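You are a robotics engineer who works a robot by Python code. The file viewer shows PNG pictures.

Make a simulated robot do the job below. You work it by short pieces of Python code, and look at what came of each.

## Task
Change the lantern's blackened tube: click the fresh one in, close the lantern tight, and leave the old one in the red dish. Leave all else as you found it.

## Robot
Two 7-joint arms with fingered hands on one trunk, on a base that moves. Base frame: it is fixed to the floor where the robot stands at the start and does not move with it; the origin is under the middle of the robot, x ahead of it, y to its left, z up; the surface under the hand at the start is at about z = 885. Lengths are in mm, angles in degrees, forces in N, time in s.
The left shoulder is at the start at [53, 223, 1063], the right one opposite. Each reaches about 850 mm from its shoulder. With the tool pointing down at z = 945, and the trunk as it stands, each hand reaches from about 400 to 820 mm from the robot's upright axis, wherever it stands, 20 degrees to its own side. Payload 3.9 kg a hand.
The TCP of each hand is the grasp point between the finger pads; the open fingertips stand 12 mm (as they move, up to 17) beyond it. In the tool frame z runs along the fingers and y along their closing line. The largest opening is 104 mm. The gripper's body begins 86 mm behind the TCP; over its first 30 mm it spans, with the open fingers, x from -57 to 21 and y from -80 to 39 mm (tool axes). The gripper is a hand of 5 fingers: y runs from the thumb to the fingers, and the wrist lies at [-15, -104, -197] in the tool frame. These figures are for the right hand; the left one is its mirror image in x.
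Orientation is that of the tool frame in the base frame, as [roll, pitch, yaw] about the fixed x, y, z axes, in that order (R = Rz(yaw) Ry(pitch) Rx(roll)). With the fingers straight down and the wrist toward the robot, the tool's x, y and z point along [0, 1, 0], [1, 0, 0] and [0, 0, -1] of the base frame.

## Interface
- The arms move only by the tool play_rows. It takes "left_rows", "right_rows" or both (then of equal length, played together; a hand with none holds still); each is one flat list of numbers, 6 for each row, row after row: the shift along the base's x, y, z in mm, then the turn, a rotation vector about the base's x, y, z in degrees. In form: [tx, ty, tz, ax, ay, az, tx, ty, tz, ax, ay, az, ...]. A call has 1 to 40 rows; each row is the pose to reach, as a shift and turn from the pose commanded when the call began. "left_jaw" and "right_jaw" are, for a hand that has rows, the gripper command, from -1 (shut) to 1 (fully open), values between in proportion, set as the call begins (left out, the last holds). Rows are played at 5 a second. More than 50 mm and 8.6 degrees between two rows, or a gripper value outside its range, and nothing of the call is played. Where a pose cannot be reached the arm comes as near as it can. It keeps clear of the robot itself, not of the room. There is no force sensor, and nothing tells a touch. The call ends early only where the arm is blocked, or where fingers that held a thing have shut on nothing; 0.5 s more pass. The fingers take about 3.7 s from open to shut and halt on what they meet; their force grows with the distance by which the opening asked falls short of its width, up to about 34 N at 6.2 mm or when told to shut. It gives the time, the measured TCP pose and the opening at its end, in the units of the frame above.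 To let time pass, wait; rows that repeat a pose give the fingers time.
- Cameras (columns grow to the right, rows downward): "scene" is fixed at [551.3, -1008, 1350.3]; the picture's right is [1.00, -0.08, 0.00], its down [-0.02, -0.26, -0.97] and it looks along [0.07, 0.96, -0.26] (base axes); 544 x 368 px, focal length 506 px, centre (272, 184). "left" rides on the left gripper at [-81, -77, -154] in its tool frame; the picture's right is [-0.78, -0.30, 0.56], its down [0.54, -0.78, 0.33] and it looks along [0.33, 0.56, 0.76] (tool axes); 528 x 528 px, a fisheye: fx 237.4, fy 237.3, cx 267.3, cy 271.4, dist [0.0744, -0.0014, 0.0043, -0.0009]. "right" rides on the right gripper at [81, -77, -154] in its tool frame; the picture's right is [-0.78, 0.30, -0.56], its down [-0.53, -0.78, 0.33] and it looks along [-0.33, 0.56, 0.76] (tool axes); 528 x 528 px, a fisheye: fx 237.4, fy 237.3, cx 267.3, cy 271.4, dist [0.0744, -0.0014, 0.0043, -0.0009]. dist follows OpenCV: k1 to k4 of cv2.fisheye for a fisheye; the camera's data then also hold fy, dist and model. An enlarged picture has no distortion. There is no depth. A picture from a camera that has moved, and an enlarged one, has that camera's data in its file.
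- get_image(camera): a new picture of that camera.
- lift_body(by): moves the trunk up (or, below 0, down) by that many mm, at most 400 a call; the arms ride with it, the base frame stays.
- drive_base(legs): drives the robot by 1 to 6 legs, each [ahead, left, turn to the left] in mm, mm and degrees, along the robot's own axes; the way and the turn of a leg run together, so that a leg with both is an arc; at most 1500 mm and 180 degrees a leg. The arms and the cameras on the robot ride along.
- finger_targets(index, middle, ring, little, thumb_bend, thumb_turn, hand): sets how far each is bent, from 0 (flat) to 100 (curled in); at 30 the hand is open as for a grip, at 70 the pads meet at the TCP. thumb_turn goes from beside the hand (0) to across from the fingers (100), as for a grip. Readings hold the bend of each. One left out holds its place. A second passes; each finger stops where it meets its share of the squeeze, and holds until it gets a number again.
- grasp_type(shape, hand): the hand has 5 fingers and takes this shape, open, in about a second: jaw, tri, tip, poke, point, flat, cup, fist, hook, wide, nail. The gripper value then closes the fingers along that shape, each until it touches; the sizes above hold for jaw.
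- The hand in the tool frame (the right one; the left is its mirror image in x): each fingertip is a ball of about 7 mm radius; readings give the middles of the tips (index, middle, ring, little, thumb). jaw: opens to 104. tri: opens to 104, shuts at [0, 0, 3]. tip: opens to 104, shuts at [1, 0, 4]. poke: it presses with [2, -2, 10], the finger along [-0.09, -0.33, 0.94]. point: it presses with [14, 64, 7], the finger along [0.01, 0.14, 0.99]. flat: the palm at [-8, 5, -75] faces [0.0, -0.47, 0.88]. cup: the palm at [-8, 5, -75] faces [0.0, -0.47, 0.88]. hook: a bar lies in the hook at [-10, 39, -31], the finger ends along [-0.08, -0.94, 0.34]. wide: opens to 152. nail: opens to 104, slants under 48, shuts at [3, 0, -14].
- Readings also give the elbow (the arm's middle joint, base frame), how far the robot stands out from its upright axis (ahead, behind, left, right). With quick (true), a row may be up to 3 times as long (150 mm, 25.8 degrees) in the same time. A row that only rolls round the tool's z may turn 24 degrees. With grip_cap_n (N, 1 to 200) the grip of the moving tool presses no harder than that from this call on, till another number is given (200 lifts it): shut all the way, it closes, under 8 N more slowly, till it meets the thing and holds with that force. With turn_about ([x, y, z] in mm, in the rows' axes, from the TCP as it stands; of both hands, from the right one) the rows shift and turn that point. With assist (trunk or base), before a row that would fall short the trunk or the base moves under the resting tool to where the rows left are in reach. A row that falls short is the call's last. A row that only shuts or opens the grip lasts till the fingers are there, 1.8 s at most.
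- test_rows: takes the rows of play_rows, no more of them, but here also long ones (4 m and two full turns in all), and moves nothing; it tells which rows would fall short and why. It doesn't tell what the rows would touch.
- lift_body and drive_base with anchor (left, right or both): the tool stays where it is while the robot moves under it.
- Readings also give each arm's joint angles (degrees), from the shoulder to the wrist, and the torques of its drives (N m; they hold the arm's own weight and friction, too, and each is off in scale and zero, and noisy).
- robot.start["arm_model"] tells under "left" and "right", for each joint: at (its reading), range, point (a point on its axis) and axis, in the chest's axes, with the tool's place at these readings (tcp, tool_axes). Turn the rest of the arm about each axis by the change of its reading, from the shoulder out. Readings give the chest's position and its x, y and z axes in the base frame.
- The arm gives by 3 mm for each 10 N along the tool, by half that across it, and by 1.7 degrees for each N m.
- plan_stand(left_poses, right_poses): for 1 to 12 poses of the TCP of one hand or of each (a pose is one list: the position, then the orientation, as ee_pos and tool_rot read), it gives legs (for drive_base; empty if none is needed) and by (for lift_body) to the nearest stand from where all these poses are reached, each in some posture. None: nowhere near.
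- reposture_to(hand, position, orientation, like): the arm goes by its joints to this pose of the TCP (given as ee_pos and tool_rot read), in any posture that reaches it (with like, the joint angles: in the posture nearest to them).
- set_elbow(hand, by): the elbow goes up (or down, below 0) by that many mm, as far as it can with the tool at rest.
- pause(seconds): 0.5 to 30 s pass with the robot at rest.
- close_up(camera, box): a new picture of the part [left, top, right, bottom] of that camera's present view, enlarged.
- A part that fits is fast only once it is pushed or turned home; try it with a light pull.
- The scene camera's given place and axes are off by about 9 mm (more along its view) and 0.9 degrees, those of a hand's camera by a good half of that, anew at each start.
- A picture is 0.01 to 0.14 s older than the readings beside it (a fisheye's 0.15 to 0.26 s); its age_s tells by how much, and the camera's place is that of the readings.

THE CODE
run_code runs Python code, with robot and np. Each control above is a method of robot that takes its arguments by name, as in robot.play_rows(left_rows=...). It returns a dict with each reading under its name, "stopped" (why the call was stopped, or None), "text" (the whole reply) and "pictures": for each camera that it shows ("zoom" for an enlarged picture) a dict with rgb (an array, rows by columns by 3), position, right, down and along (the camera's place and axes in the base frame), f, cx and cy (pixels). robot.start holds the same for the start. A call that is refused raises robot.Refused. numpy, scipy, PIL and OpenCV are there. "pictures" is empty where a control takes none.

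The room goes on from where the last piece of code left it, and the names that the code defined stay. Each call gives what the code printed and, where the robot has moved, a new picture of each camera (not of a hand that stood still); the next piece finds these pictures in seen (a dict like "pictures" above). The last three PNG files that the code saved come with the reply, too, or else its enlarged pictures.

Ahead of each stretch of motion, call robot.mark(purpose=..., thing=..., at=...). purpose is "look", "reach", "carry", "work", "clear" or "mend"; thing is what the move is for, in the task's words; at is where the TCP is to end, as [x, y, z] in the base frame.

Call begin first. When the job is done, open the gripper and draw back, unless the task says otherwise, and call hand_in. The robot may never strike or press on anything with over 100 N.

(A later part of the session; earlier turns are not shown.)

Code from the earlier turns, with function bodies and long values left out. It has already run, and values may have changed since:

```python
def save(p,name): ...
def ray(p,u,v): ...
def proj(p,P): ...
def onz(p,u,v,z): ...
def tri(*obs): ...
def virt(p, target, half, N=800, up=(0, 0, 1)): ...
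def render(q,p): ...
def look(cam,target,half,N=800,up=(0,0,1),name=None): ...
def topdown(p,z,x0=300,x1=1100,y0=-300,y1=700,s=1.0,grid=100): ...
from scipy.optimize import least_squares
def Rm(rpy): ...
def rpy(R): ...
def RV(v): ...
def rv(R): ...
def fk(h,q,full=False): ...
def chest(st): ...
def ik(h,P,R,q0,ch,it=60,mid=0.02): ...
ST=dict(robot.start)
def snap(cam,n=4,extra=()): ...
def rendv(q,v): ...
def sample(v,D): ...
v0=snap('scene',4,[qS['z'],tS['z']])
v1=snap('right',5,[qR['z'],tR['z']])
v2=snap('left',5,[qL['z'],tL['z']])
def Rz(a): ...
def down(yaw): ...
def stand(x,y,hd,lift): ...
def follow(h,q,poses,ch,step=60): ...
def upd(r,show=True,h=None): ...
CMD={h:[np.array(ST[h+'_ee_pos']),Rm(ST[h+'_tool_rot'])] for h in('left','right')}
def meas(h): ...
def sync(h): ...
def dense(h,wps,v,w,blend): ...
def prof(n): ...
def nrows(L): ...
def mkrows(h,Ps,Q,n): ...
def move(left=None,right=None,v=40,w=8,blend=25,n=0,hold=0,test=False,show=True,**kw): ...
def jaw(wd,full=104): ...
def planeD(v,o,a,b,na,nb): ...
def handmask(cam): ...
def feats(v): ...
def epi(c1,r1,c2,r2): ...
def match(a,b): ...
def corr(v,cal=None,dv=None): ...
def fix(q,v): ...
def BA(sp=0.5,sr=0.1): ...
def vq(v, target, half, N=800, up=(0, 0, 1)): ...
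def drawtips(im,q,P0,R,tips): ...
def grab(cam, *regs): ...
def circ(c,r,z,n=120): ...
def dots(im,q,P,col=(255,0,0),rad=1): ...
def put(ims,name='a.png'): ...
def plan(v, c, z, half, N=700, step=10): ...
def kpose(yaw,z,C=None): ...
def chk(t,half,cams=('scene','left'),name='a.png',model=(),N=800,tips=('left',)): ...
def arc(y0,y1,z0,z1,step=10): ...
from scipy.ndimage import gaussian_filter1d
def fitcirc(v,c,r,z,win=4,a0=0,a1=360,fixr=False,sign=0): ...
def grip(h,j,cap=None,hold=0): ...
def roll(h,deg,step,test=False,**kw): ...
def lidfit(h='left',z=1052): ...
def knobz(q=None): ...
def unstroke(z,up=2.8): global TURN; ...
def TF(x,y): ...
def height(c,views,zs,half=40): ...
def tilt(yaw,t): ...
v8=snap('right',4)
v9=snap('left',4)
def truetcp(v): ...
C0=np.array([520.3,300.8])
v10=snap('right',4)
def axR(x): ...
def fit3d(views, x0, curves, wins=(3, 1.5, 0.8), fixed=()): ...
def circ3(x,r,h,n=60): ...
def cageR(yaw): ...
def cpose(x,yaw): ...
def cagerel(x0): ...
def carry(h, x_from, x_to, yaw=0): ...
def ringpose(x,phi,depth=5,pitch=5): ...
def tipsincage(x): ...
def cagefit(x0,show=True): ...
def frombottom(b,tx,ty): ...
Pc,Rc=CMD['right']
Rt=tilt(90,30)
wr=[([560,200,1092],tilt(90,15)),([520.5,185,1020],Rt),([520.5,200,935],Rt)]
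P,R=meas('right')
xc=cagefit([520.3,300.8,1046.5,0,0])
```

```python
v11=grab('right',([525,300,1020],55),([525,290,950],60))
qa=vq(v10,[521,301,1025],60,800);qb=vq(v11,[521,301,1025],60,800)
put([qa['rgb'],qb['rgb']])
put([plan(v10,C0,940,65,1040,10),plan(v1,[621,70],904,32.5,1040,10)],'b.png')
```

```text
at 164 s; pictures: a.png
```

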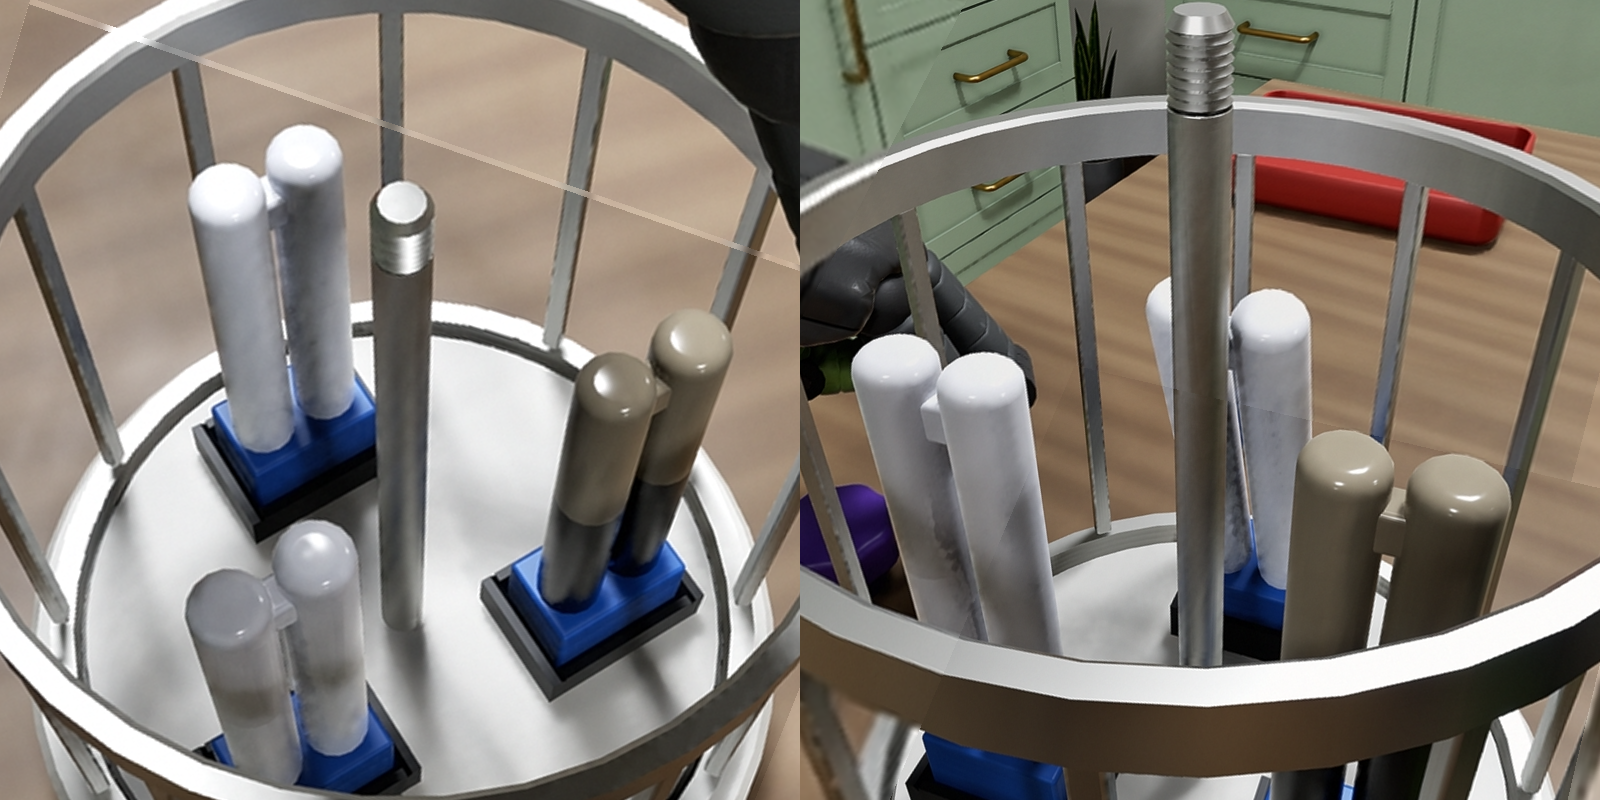

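```python
for n,a,b in[('rod',(401,203),(401,10)),('old in',(615,391),(544,476)),('old out',(692,348),(659,502)),('nl1',(228,611),(96,376)),('nl2',(315,562),(180,394))]:print(n,tri((qa,*a),(qb,*b)))
# tube frame: origin at bottom centre, x across (thin), y along (wide), z up. pose: xyz, tilt x,y, yaw
DIM=dict(H=104.,s=7.,r=5.8,bx=9.,by=15.,bh=22.)
def tR_(x): return RV([x[3],x[4],0])@Rz(x[5])
def boxedges(hx,hy,z0,z1,cl,n=8,top=True,bottom=False,vert=True):
    L=[];T=[];cs=[(hx,hy),(-hx,hy),(-hx,-hy),(hx,-hy)];vis=[cl[1]>hy,cl[0]<-hx,cl[1]<-hy,cl[0]>hx];s=np.linspace(.12,.88,n)
    for i in range(4):
        a=np.array(cs[i]);b=np.array(cs[(i+1)%4]);t=np.r_[(b-a)/np.linalg.norm(b-a),0]
        if top and(cl[2]>z1 or vis[i]):
            for u in s:L.append(np.r_[a+(b-a)*u,z1]);T.append(t)
        if bottom and(vis[i] or cl[2]<z0):
            for u in s:L.append(np.r_[a+(b-a)*u,z0]);T.append(t)
        if vert and vis[i]!=vis[i-1]:
            for u in s[::2]:L.append(np.r_[a,z0+(z1-z0)*u]);T.append([0,0,1])
    return L,T
def tubepts(x,pos,free=False,D=None):
    D=D or DIM;cl=tR_(x).T@(pos-x[:3]);L,T=boxedges(D['bx'],D['by'],0 if free else 11,D['bh'],cl,bottom=free)
    for sg in(-1,1):
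        c=np.array([0,sg*D['s']]);d=cl[:2]-c;a0=np.arctan2(d[1],d[0]);da=np.arccos(min(1,D['r']/np.linalg.norm(d)))
        for a in(a0+da,a0-da):
            for z in np.linspace(D['bh']+4,D['H']-6,14):L.append(np.r_[c+D['r']*np.array([np.cos(a),np.sin(a)]),z]);T.append([0,0,1])
        e=np.r_[d,cl[2]-D['H']+4];e/=np.linalg.norm(e);rt=np.cross([0,0,1],e);rt/=np.linalg.norm(rt);u=np.cross(e,rt)
        for a in np.radians(np.linspace(25,155,9)):
            n=rt*np.cos(a)+u*np.sin(a);h=n[:2]/np.linalg.norm(n[:2]);L.append(np.r_[c+h*(D['r']-3.8),D['H']-3.8]+3.8*n);T.append(np.cross(e,n))
    L=np.array(L,float);T=np.array(T,float);ok=np.ones(len(L),bool)
    for sg in(-1,1):
        c=np.array([0,sg*D['s']]);d=cl-L;t=((c-L[:,:2])*d[:,:2]).sum(1)/(d[:,:2]**2).sum(1);Q=L+d*t[:,None]
        ok&=~((t>0)&(np.linalg.norm(Q[:,:2]-c,axis=1)<D['r']-.3)&(Q[:,2]>D['bh'])&(Q[:,2]<D['H']-2)&(L[:,2]<D['H']-5))
    return L[ok],T[ok]
def fitobj(views,x0,fn,wins=(2.5,1.5,.8,.6),fixed=(),quiet=False):
    x=np.array(x0,float);fr=[i for i in range(6) if i not in fixed]
    for w in wins:
        obs=[]
        for v in views:
            pos,Q=corr(v);L,T=fn(x,pos);R=tR_(x);P=L@R.T+x[:3];D=P-pos;D/=np.linalg.norm(D,axis=1,keepdims=True)
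            Nn=np.cross(D,T@R.T);Nn/=np.linalg.norm(Nn,axis=1,keepdims=True)
            s=np.arange(-w-.5,w+.5,.05);G=P[:,None]+s[None,:,None]*Nn[:,None]
            im=sample(v,(G-pos)@Q).astype(float);g=np.linalg.norm(gaussian_filter1d(im,4,axis=1,order=1),axis=2);g[:,:10]=0;g[:,-10:]=0
            k=g.argmax(1);ok=(g.max(1)>1.2)&(k>10)&(k<len(s)-11);obs.append((L[ok],G[np.arange(len(L)),k][ok],Nn[ok]))
        L,E,Nn=[np.vstack(o) for o in zip(*obs)];xs_=x.copy()
        def ff(z):
            y=xs_.copy();y[fr]=z;return np.r_[((L@tR_(y).T+y[:3]-E)*Nn).sum(1),0.03*(z-xs_[fr])]
        x[fr]=least_squares(ff,x[fr],loss='cauchy',f_scale=w/4).x
    if not quiet:print('fit',x,'top',x[:3]+tR_(x)@[0,0,DIM['H']],'inl',(abs(ff(x[fr]))<.3).sum()-len(fr),'of',len(L))
    return x
def showobj(views,xs,half=65,N=650,name='a.png',fn=tubepts,extra=()):
    ims=[]
    for v in views:
        q=vq(v,xs[0][:3]+tR_(xs[0])@[0,0,55],half,N);im=q['rgb'].copy()
        for x in xs:dots(im,q,fn(x,q['position'])[0]@tR_(x).T+x[:3])
        for m in extra:dots(im,q,m,(0,255,0))
        ims.append(im)
    put(ims,name)
XF=fitobj([v0,v1,v2,v8,v10],[621.5,69.3,897,0,0,17],tubepts,wins=(3,2,1,.6))
XO=fitobj([v0,v1,v2,v9,v10],[519,264,930,0,0,24],tubepts,wins=(3,2,1,.6))
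showobj([v0,v1,v10],[XF]);showobj([v9,v10,v11],[XO],name='b.png')
```

```text
rod (array([ 520.5,  300.8, 1080.9]), array([0.4, 0.4]))
old in (array([ 515.3,  270.1, 1032.9]), array([0.1, 0.1]))
old out (array([ 521.2,  257.6, 1033. ]), array([0.3, 0.3]))
nl1 (array([ 487.6,  328.3, 1032.5]), array([0.2, 0.2]))
nl2 (array([ 493.3,  315.9, 1032.9]), array([0.2, 0.2]))
fit [620.77  69.61 897.4    0.28   0.83  16.36] top [ 622.28   69.1  1001.38] inl 282 of 366
fit [517.3  264.45 931.88   0.44   0.72  26.08] top [ 518.61  263.64 1035.87] inl 153 of 231
at 164 s; pictures: a.png, b.png
```

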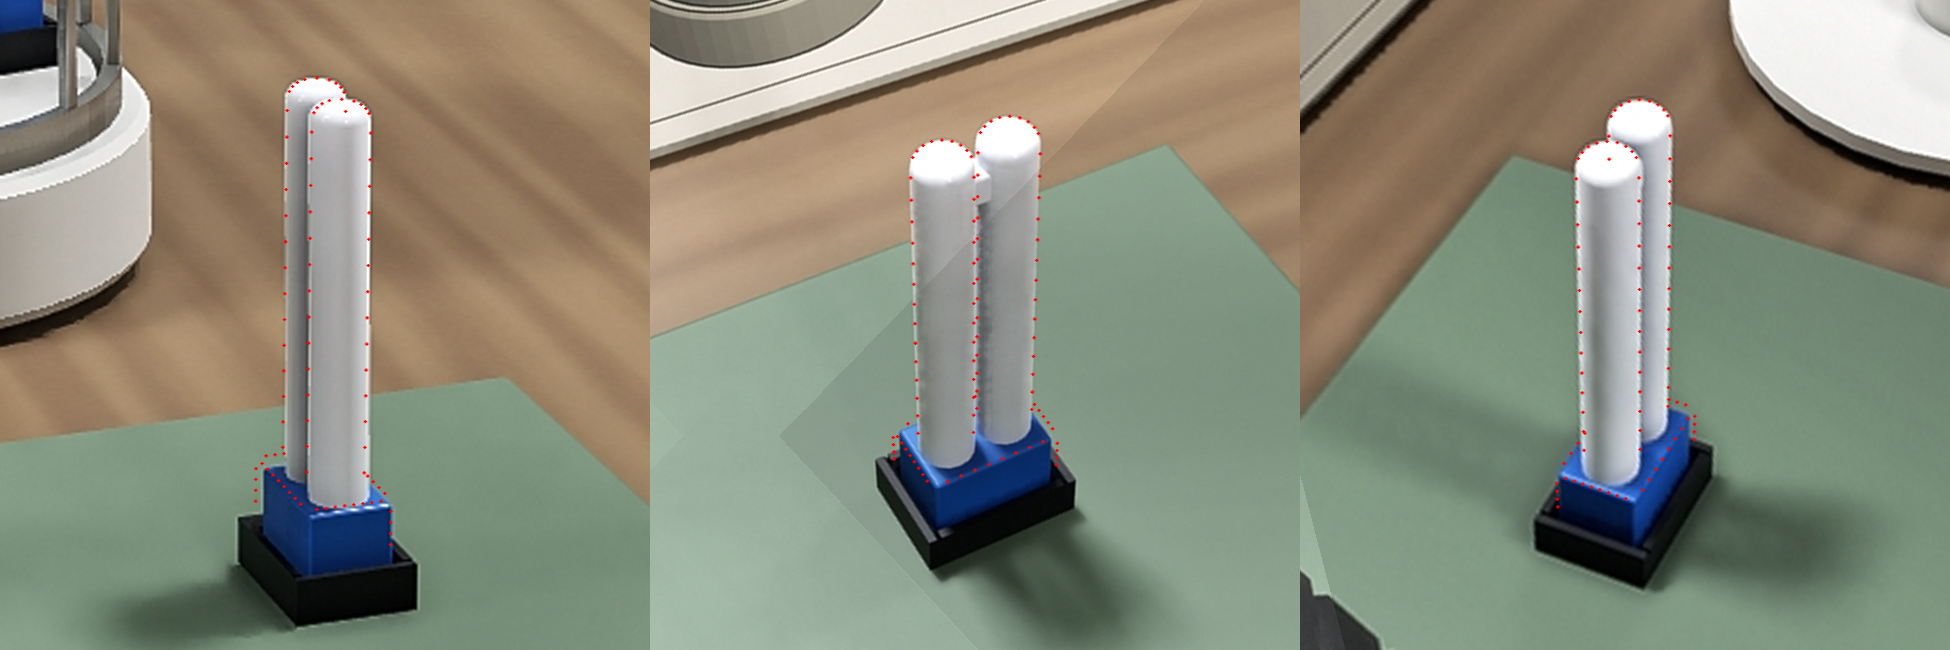

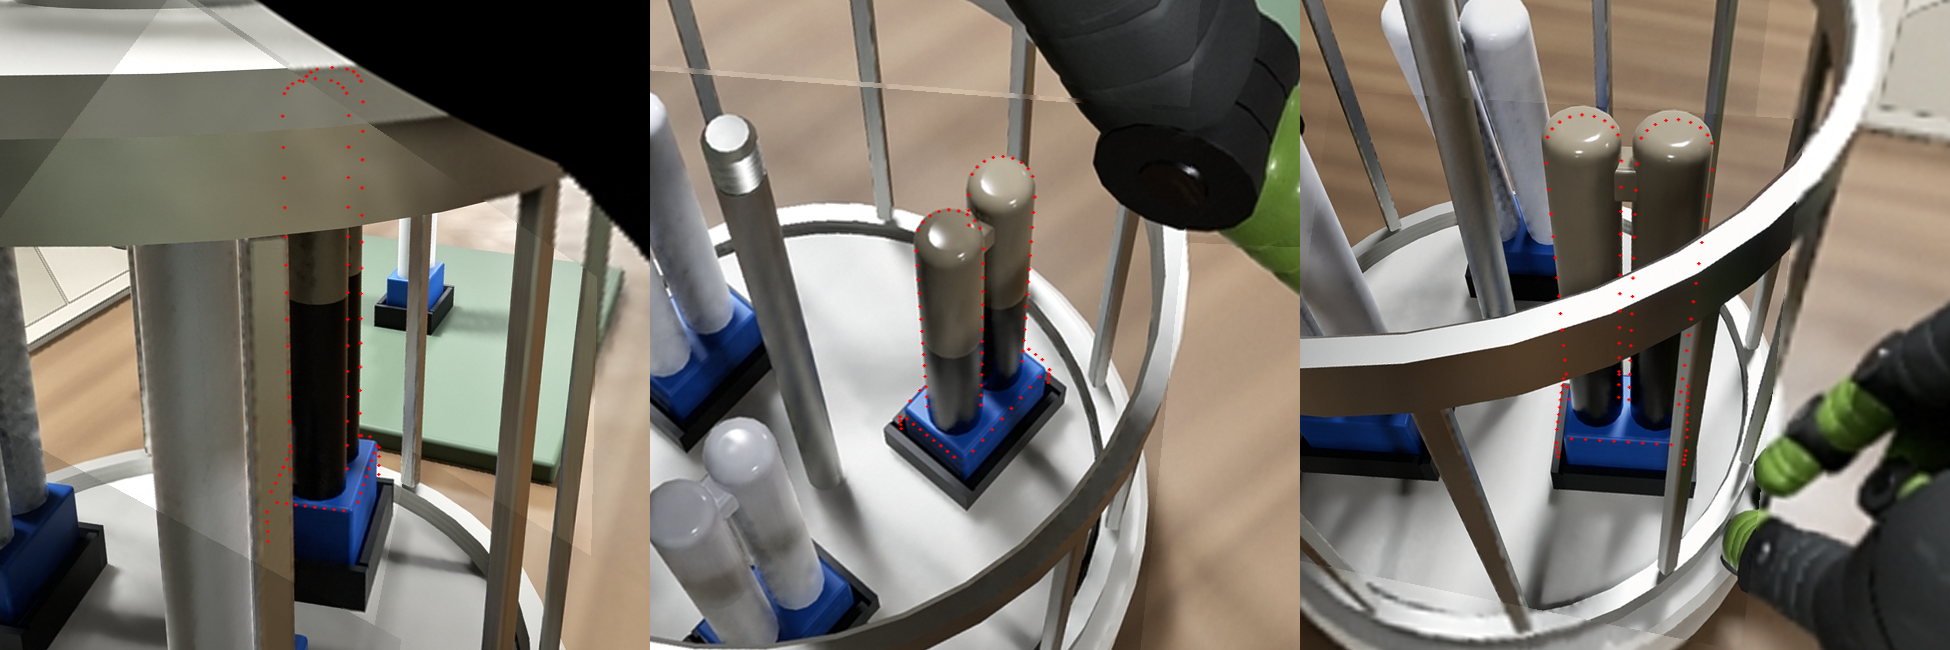

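```python
DIM.update(H=106.,bx=8.,by=14.,bh=22.,r=5.9)
XF=fitobj([v0,v1,v2,v8,v10],[621.5,69.3,895.4,0,0,17],tubepts,wins=(2,1,.6))
XO=fitobj([v0,v1,v2,v9,v10],[518.3,263.8,930,0,0,25],tubepts,wins=(2,1,.6))
XN=fitobj([v0,v1,v2,v9,v10],[490.5,322,930,0,0,25],tubepts,wins=(2,1,.6))
XA=fitobj([v0,v9,v10],[557,318,930,0,0,25],tubepts,wins=(4,3,2,1,.6))
SD=dict(hx=12.,hy=18.,h=10.)
def sockpts(x,pos):
    cl=tR_(x).T@(pos-x[:3]);L,T=boxedges(SD['hx'],SD['hy'],0,SD['h'],cl,bottom=True);return np.array(L,float),np.array(T,float)
def sockm(x):return sockpts(x,np.array([400,300,1300.]))[0]@tR_(x).T+x[:3]
# pin the present right view to the lantern
def pin(v,xs,fn=tubepts,wins=(3,2,1,.6)):
    v['dv']=np.zeros(6)
    def multi(x,pos):
        LT=[(fn(y,pos-x[:3]),y) for y in xs];return np.vstack([l@tR_(y).T+y[:3] for (l,t),y in LT]),np.vstack([t@tR_(y).T for (l,t),y in LT])
    d=fitobj([v],np.zeros(6),multi,wins=wins,fixed=(3,4,5),quiet=True);v['dv'][:3]=-d[:3];print('pinned',v['cam'],v['dv'][:3])
pin(v11,[XO,XN])
vs=grab('scene',([545,310,990],65));vl=grab('left',([545,310,980],75));pin(vl,[XO,XN])
w=rv(Rz(25)@RV([0,-15,0])@Rz(-25))
XLn=fitobj([v11,vs,vl],[558.5,318.5,932,w[0],w[1],25],tubepts,wins=(4,3,2,1,.6))
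showobj([v1,v10,v9],[XO,XA,XN],half=75,extra=[sockm(XO),sockm(XA)]);showobj([v11,vs,vl],[XLn],name='b.png')
U=Rz(25)
for n,x in(('old',XO),('near',XN),('far',XA),('lean',XLn)):print(n,U.T@(x[:3]-np.r_[C0,0]),U.T@(x[:3]+tR_(x)@[0,0,106]-np.r_[C0,0]))
```

```text
fit [621.5   69.28 895.59  -0.03   0.24  16.11] top [ 621.94   69.33 1001.59] inl 327 of 402
fit [517.63 264.23 931.25   0.14   0.27  26.46] top [ 518.13  263.97 1037.24] inl 165 of 228
fit [490.31 321.82 931.19  -0.09   0.19  26.44] top [ 490.66  321.98 1037.18] inl 199 of 254
fit [557.29 317.88 931.21  -0.08  -0.29  25.69] top [ 556.76  318.02 1037.21] inl 151 of 188
pinned right [-0.6 -1.9  0.9]
pinned left [ 1.21 -0.25 -2.85]
fit [557.69 316.47 935.79   7.01 -15.48  22.48] top [ 529.46  303.68 1037.16] inl 83 of 116
old [-17.88 -32.01 931.25] [ -17.53  -32.46 1037.24]
near [-18.29  31.73 931.19] [ -17.91   31.73 1037.18]
far [ 40.75  -0.15 931.21] [  40.32    0.2  1037.21]
lean [ 40.51  -1.6  935.79] [   9.52   -1.26 1037.16]
at 164 s; pictures: a.png, b.png
```

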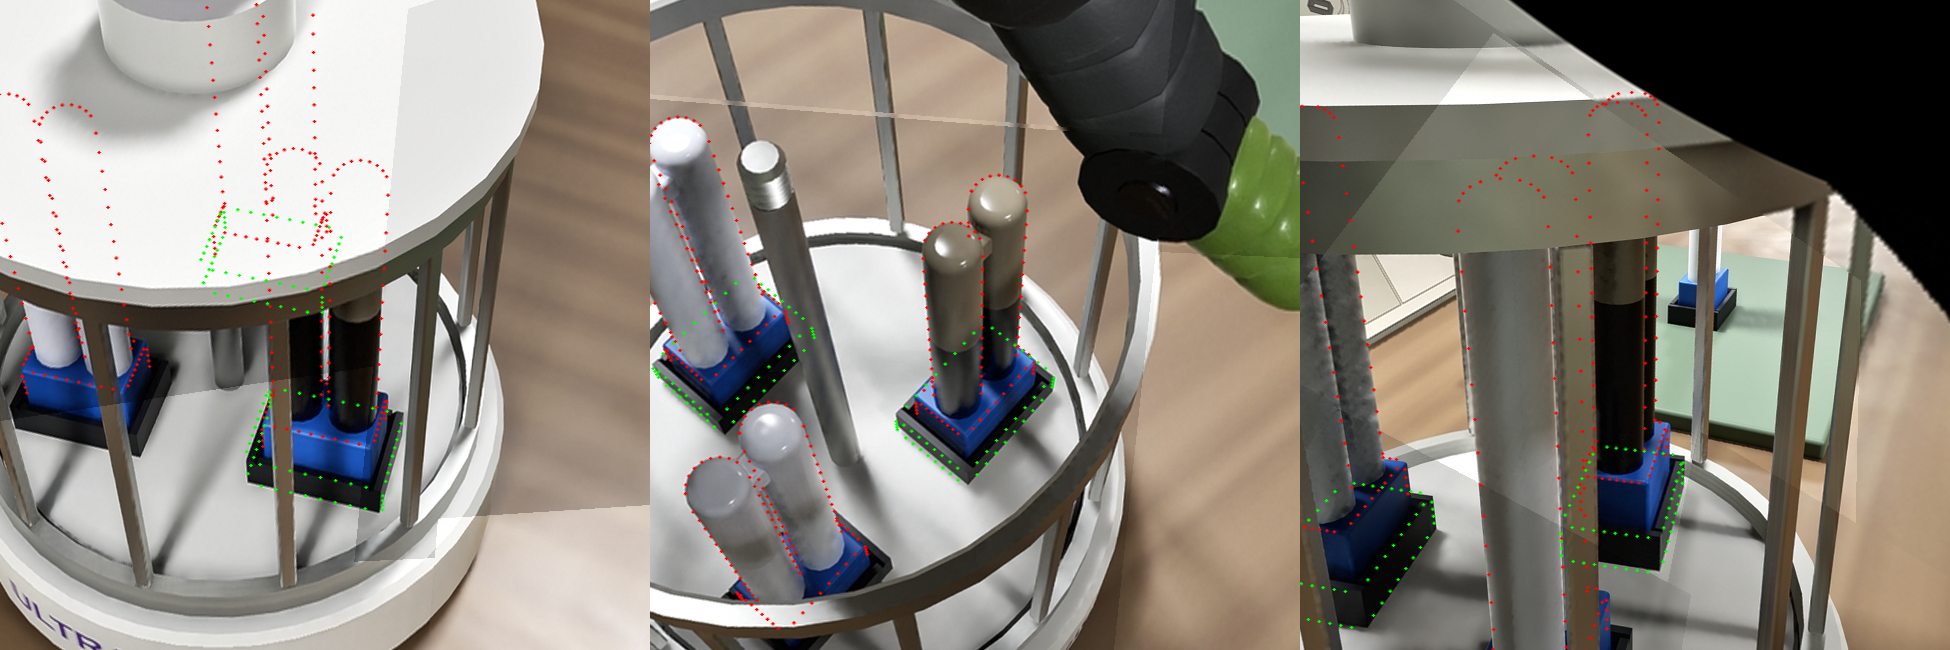

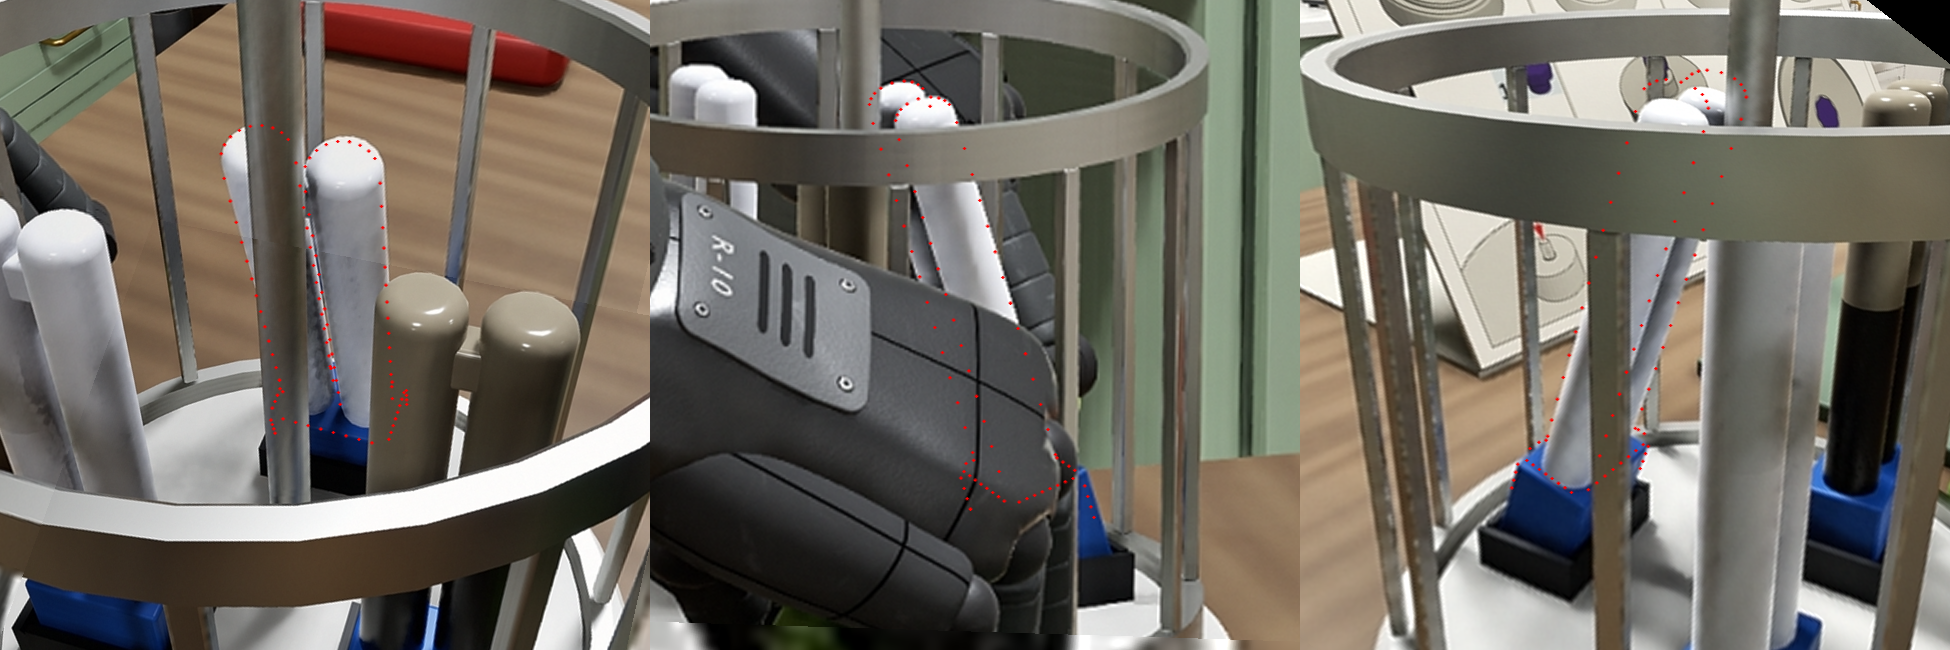

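```python
U=Rz(26)
def LF(u,w,z): return np.r_[C0,0]+U@[u,w,z]
robot.mark(purpose='mend',thing='good tube that came loose',at=[round(float(a)) for a in LF(-65,-28,1050)])
Rp=tilt(116,8)@RV([14,0,0]);TIP=np.array([14,63,0.])
def fpose(u,w,z,R=None):
    R=Rp if R is None else R;return (LF(u,w,z)-R@TIP,R)
hov=fpose(-4,-22,1112);print(hov[0])
wr=[([520,198,940],None),([505,185,1060],tilt(98,22)),(hov[0],Rp)]
move(right=wr+[fpose(-4,-14.5,1027),fpose(30,-10,1029)],test=True)
move(right=wr,blend=15,v=35)
r=upd(robot.grasp_type(shape='point',hand='right'),h='right');print(ST['right_fingertips'],ST['right_bend'])
o=chk(LF(-25,-20,1090),100,cams=('scene','right'),tips=('right',),N=900)
```

```text
[ 478.41  238.11 1125.14]
12 rows: every row is in reach
right fingertips at the last pose, as now bent (base frame): [[510.0, 269.0, 1036.0], [517.0, 253.0, 1087.0], [524.0, 237.0, 1093.0], [529.0, 227.0, 1098.0], [495.0, 258.0, 1041.0]]
rows 10 t 166.4 stopped None
right [ 478.8  238.4 1123.7] [-165.8, -7.9, 116.3] err [ 0.39  0.29 -1.44] [-0.18  0.13  0.33] w 5.8 
  q [100.3, 26.8, -87.0, 99.7, -96.6, 78.5, -115.4] tq [11.16, 0.08, 8.69, -0.35, -0.34, -0.25, -0.01] 
  tips [[0.6, 9.3, 4.6], [-9.1, -4.4, -46.8], [-25.9, -6.8, -55.5], [-36.3, -8.3, -62.3], [0.5, -10.3, 3.4]] [68.0, 93.0, 95.0, 96.0, 69.0, 100.0]
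t 168.0 stopped None
right [478.4, 238.0, 1123.8] [-165.8, -8.0, 116.1] w 0.0 q [100.3, 26.9, -87.0, 99.9, -96.7, 78.4, -115.2] tq [11.57, -0.45, 8.57, -0.9, -0.28, -0.18, -0.06]
[[14.1, 66.2, -2.4], [-9.9, -8.1, -52.3], [-25.8, -10.6, -60.5], [-36.9, -10.1, -61.9], [17.9, 33.5, -27.6]] [26.0, 96.0, 98.0, 96.0, 100.0, 58.0]
at 168 s; pictures: scene, right, a.png
```

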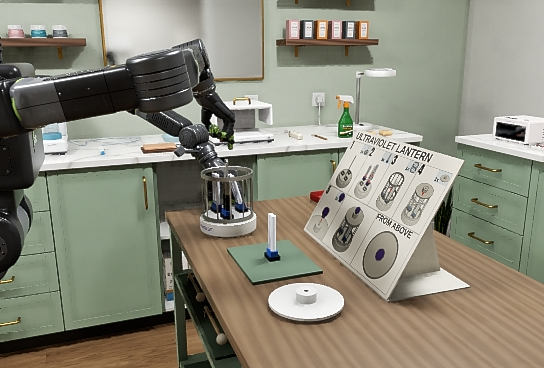

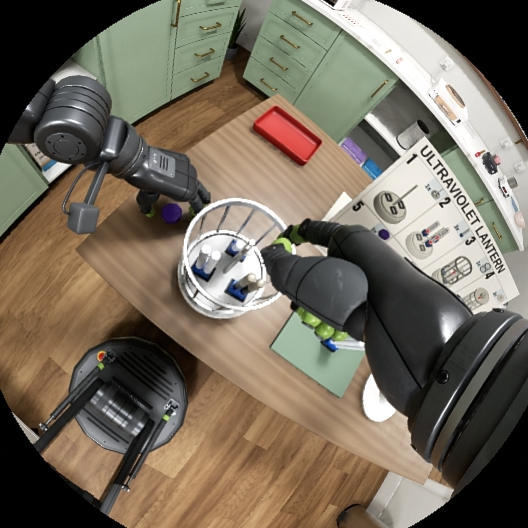

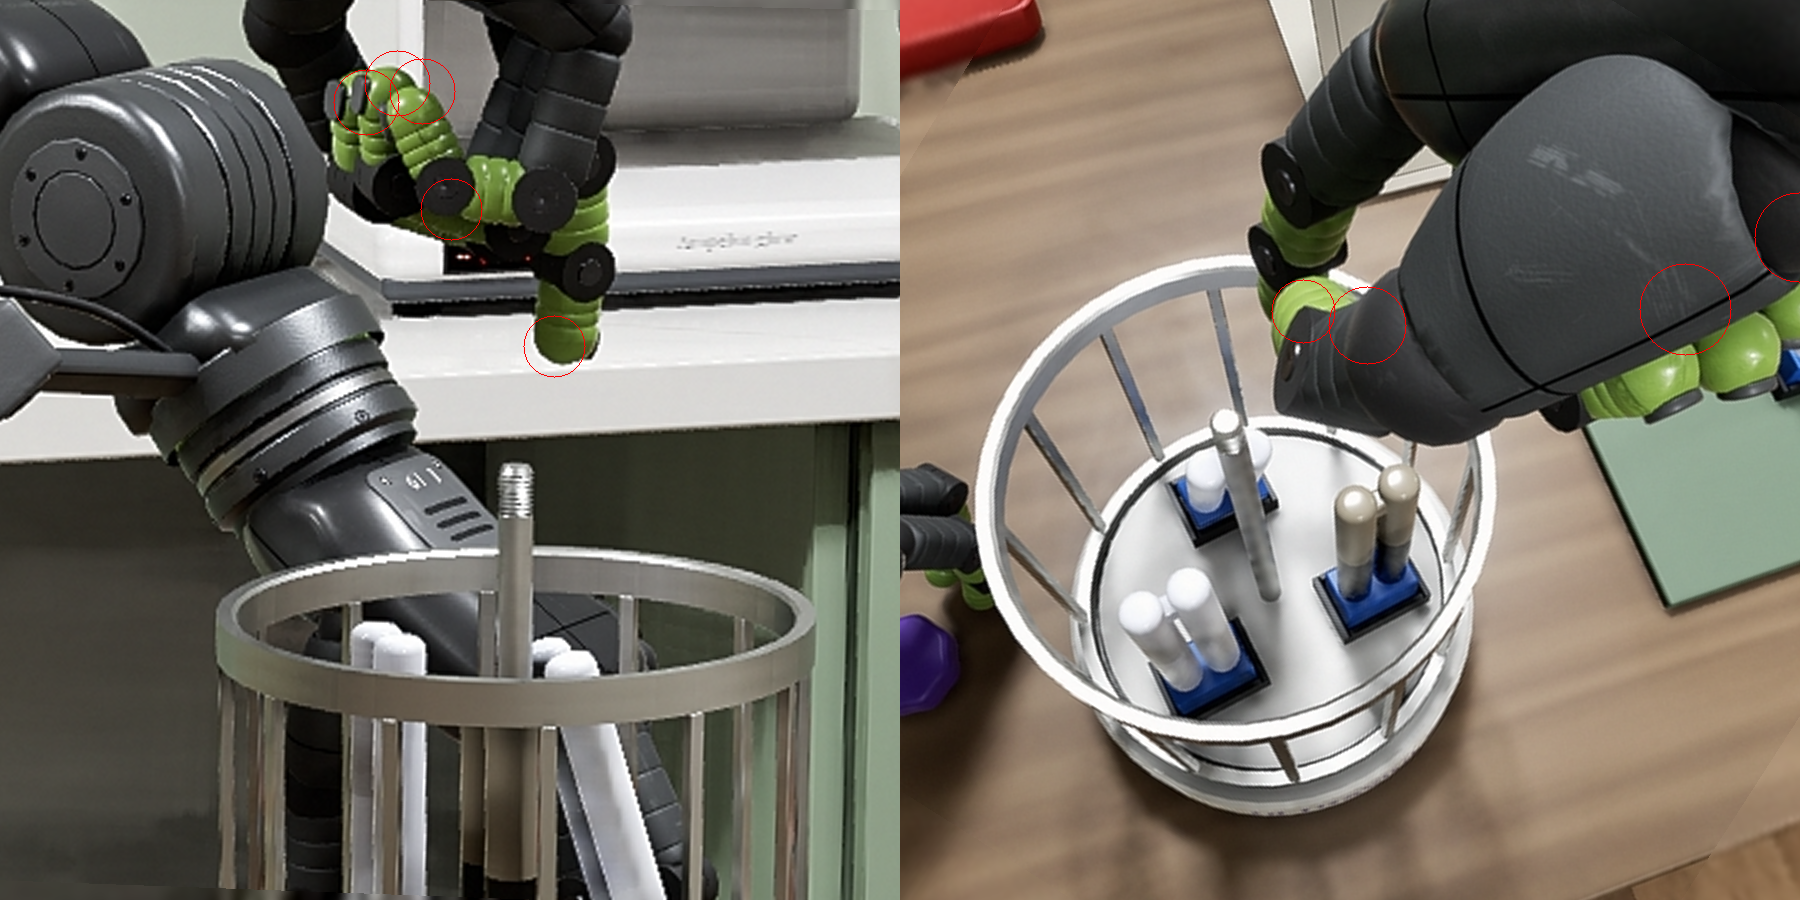

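```python
Rp=tilt(152,6)@RV([14,0,0]);TIP=np.array([14,64,-0.5])
wr=[fpose(-5,-19,1095),fpose(-5,-16.5,1050)]
move(right=wr+[fpose(-5,-15,1027),fpose(30,-13,1029),fpose(40.5,0,1045)],test=True)
move(right=wr,v=18,blend=8)
def toL(P): return (np.array(P)-np.r_[C0,0])@U
P,R=meas('right');print(toL(P+np.array(ST['right_fingertips'])@R.T))
o=chk(LF(5,-8,1040),45,cams=('scene','left','right'),tips=('right',),N=660,model=[circ(C0,4,1060,12)])
```

```text
10 rows: every row is in reach
right fingertips at the last pose, as now bent (base frame): [[558.0, 320.0, 1046.0], [557.0, 253.0, 1109.0], [571.0, 246.0, 1116.0], [582.0, 240.0, 1117.0], [546.0, 299.0, 1079.0]]
rows 9 t 170.5 stopped None
right [ 507.7  222.8 1063.8] [-166.0, -6.2, 151.8] err [0.19 1.23 0.35] [ 0.09  0.18 -0.2 ] w 0.0 
  q [90.5, 28.1, -86.1, 89.8, -89.9, 70.2, -164.3] tq [12.1, 0.36, 9.13, 0.41, 0.06, -0.27, -0.01] 
  tips [[13.9, 63.1, 0.0], [-9.7, -7.3, -58.0], [-24.9, -9.0, -62.2], [-36.6, -9.4, -67.6], [17.9, 31.0, -26.6]] [29.0, 100.0, 100.0, 100.0, 98.0, 87.0]
[[  -4.91  -16.22 1050.13]
 [ -30.57  -73.42 1120.46]
 [ -21.97  -86.44 1123.27]
 [ -14.08  -95.81 1127.32]
 [ -25.16  -30.39 1083.94]]
at 170 s; pictures: scene, right, a.png
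```

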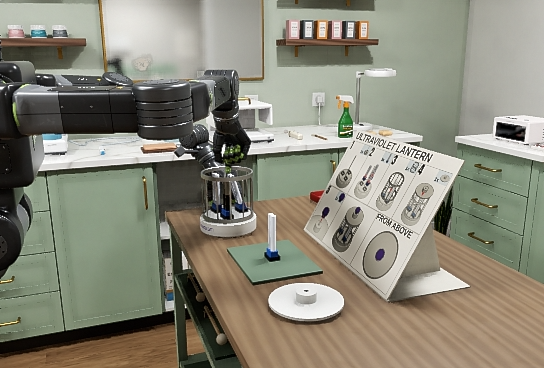

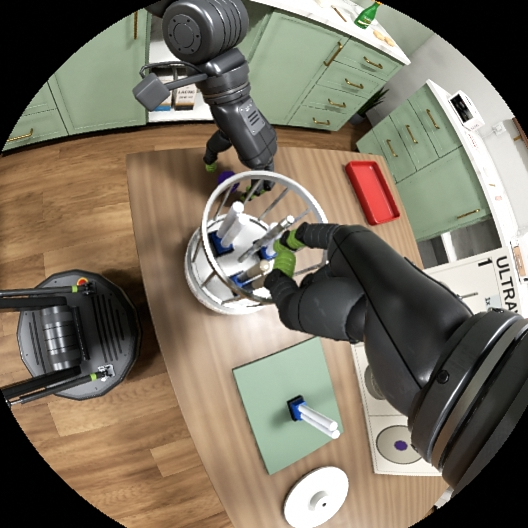

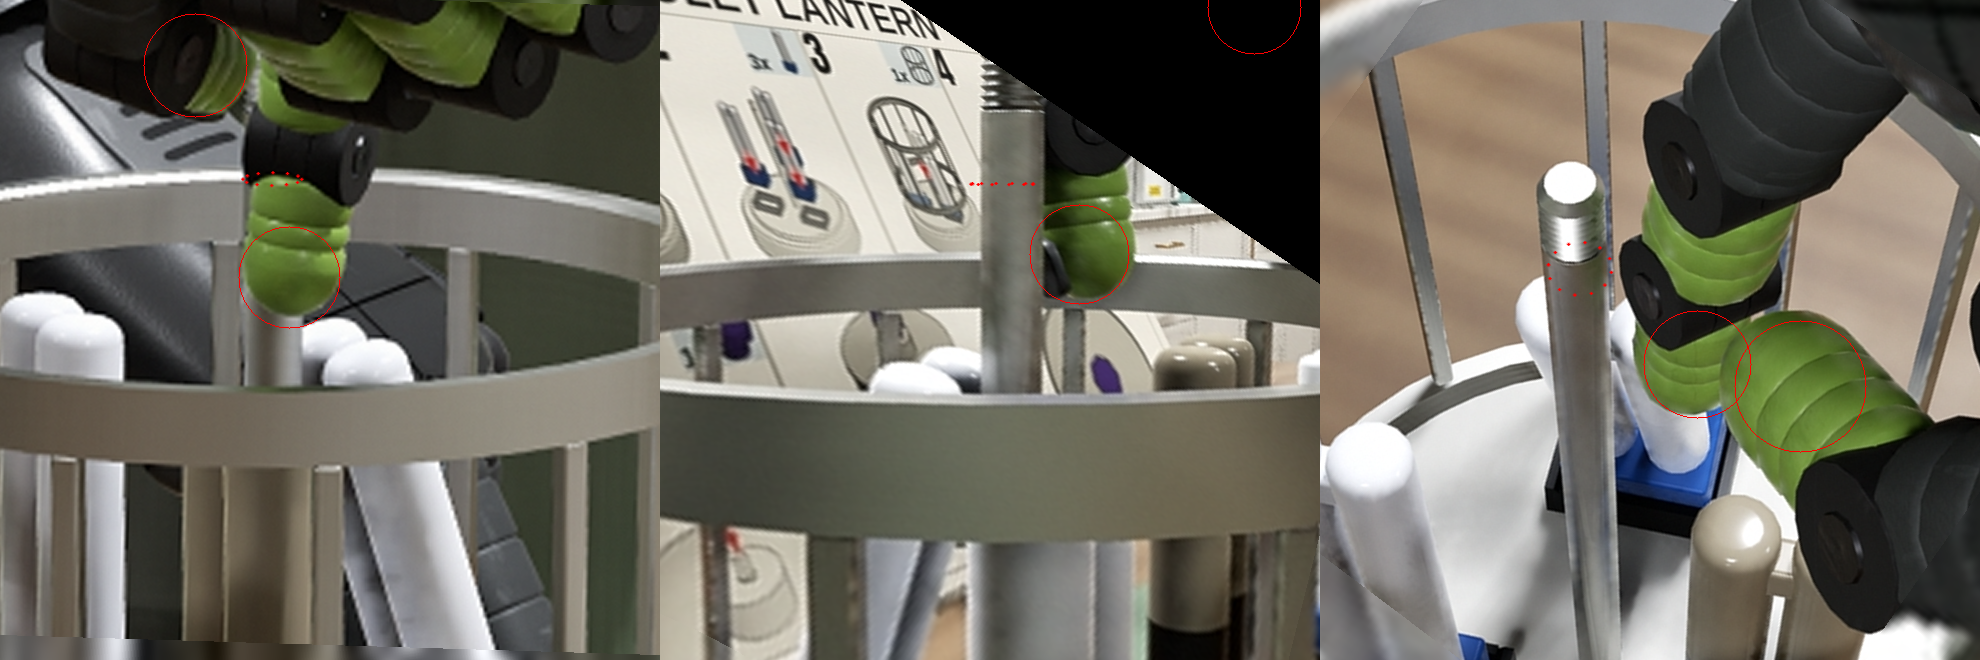

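```python
move(right=[fpose(-4.5,-15,1027),fpose(6,-14.3,1027.5),fpose(16,-13,1029)],v=5,blend=2)
def lookfar(x0):
    vs=grab('scene',(LF(30,0,985),65));vl=grab('left',(LF(20,0,975),80));vr=grab('right',(LF(10,0,985),75));pin(vl,[XO,XN],wins=(2,1,.6));pin(vr,[XO,XN],wins=(2,1,.6))
    x=fitobj([vs,vl,vr],x0,tubepts,wins=(4,3,2,1,.6));print('foot',toL(x[:3]),'top',toL(x[:3]+tR_(x)@[0,0,106]))
    showobj([vs,vl,vr],[x]);return x
w=rv(U@RV([0,-8.5,0])@U.T)
x=lookfar(np.r_[LF(40.5,-1,933),w[0],w[1],26])
```

```text
rows 11 t 173.0 stopped None
right [ 526.1  233.3 1040.4] [-166.0, -6.2, 151.8] err [ 1.25 -0.62 -2.05] [ 0.09  0.18 -0.2 ] w 0.0 
  q [88.3, 25.4, -86.6, 84.1, -90.7, 68.5, -167.5] tq [12.38, -0.93, 9.04, 0.6, 0.09, -0.3, -0.05] 
  tips [[13.9, 63.1, 0.0], [-9.7, -7.3, -58.0], [-24.9, -9.0, -62.2], [-36.6, -9.4, -67.6], [17.9, 31.0, -26.6]] [29.0, 100.0, 100.0, 100.0, 98.0, 87.0]
pinned left [-0.31  2.33  0.27]
pinned right [ 2.76  2.21 -1.81]
fit [559.91 319.87 933.39   4.63  -8.01  18.67] top [ 545.14  311.35 1038.01] inl 77 of 122
foot [ 43.96  -0.22 933.39] top [  26.96   -1.4  1038.01]
at 173 s; pictures: scene, right, a.png
```

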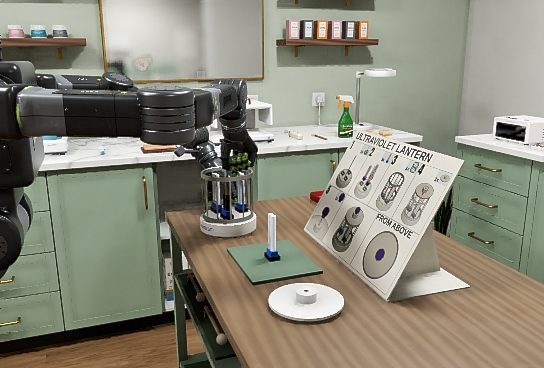

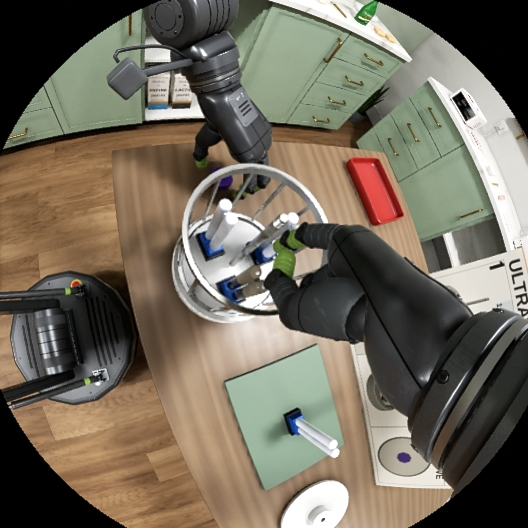

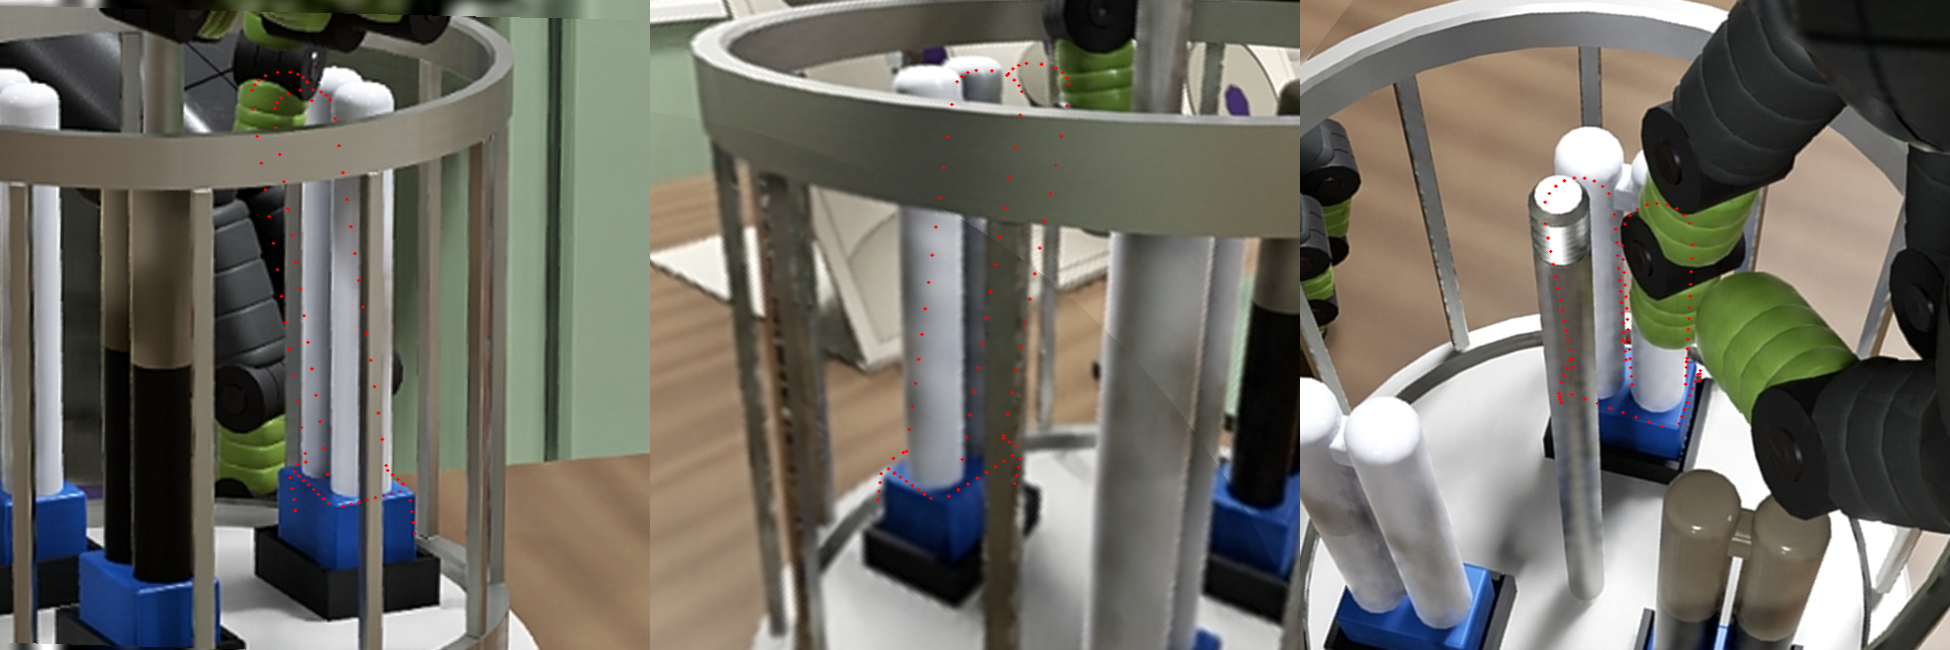

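```python
x=lookfar(XA+[0,0,2,0,0,0])
vsA=grab('scene',(LF(40,0,950),30));qa=vq(vsA,LF(40,0,950),28,700);qb=vq(v0,LF(40,0,950),28,700);put([qa['rgb'],qb['rgb']],'b.png')
```

```text
pinned left [-0.31  2.33  0.28]
pinned right [ 2.75  2.34 -3.73]
fit [556.49 318.25 932.55  -0.06   0.01  26.33] top [ 556.51  318.36 1038.55] inl 119 of 171
foot [ 40.18  -0.18 932.55] top [  40.25   -0.09 1038.55]
at 173 s; pictures: a.png, b.png
```

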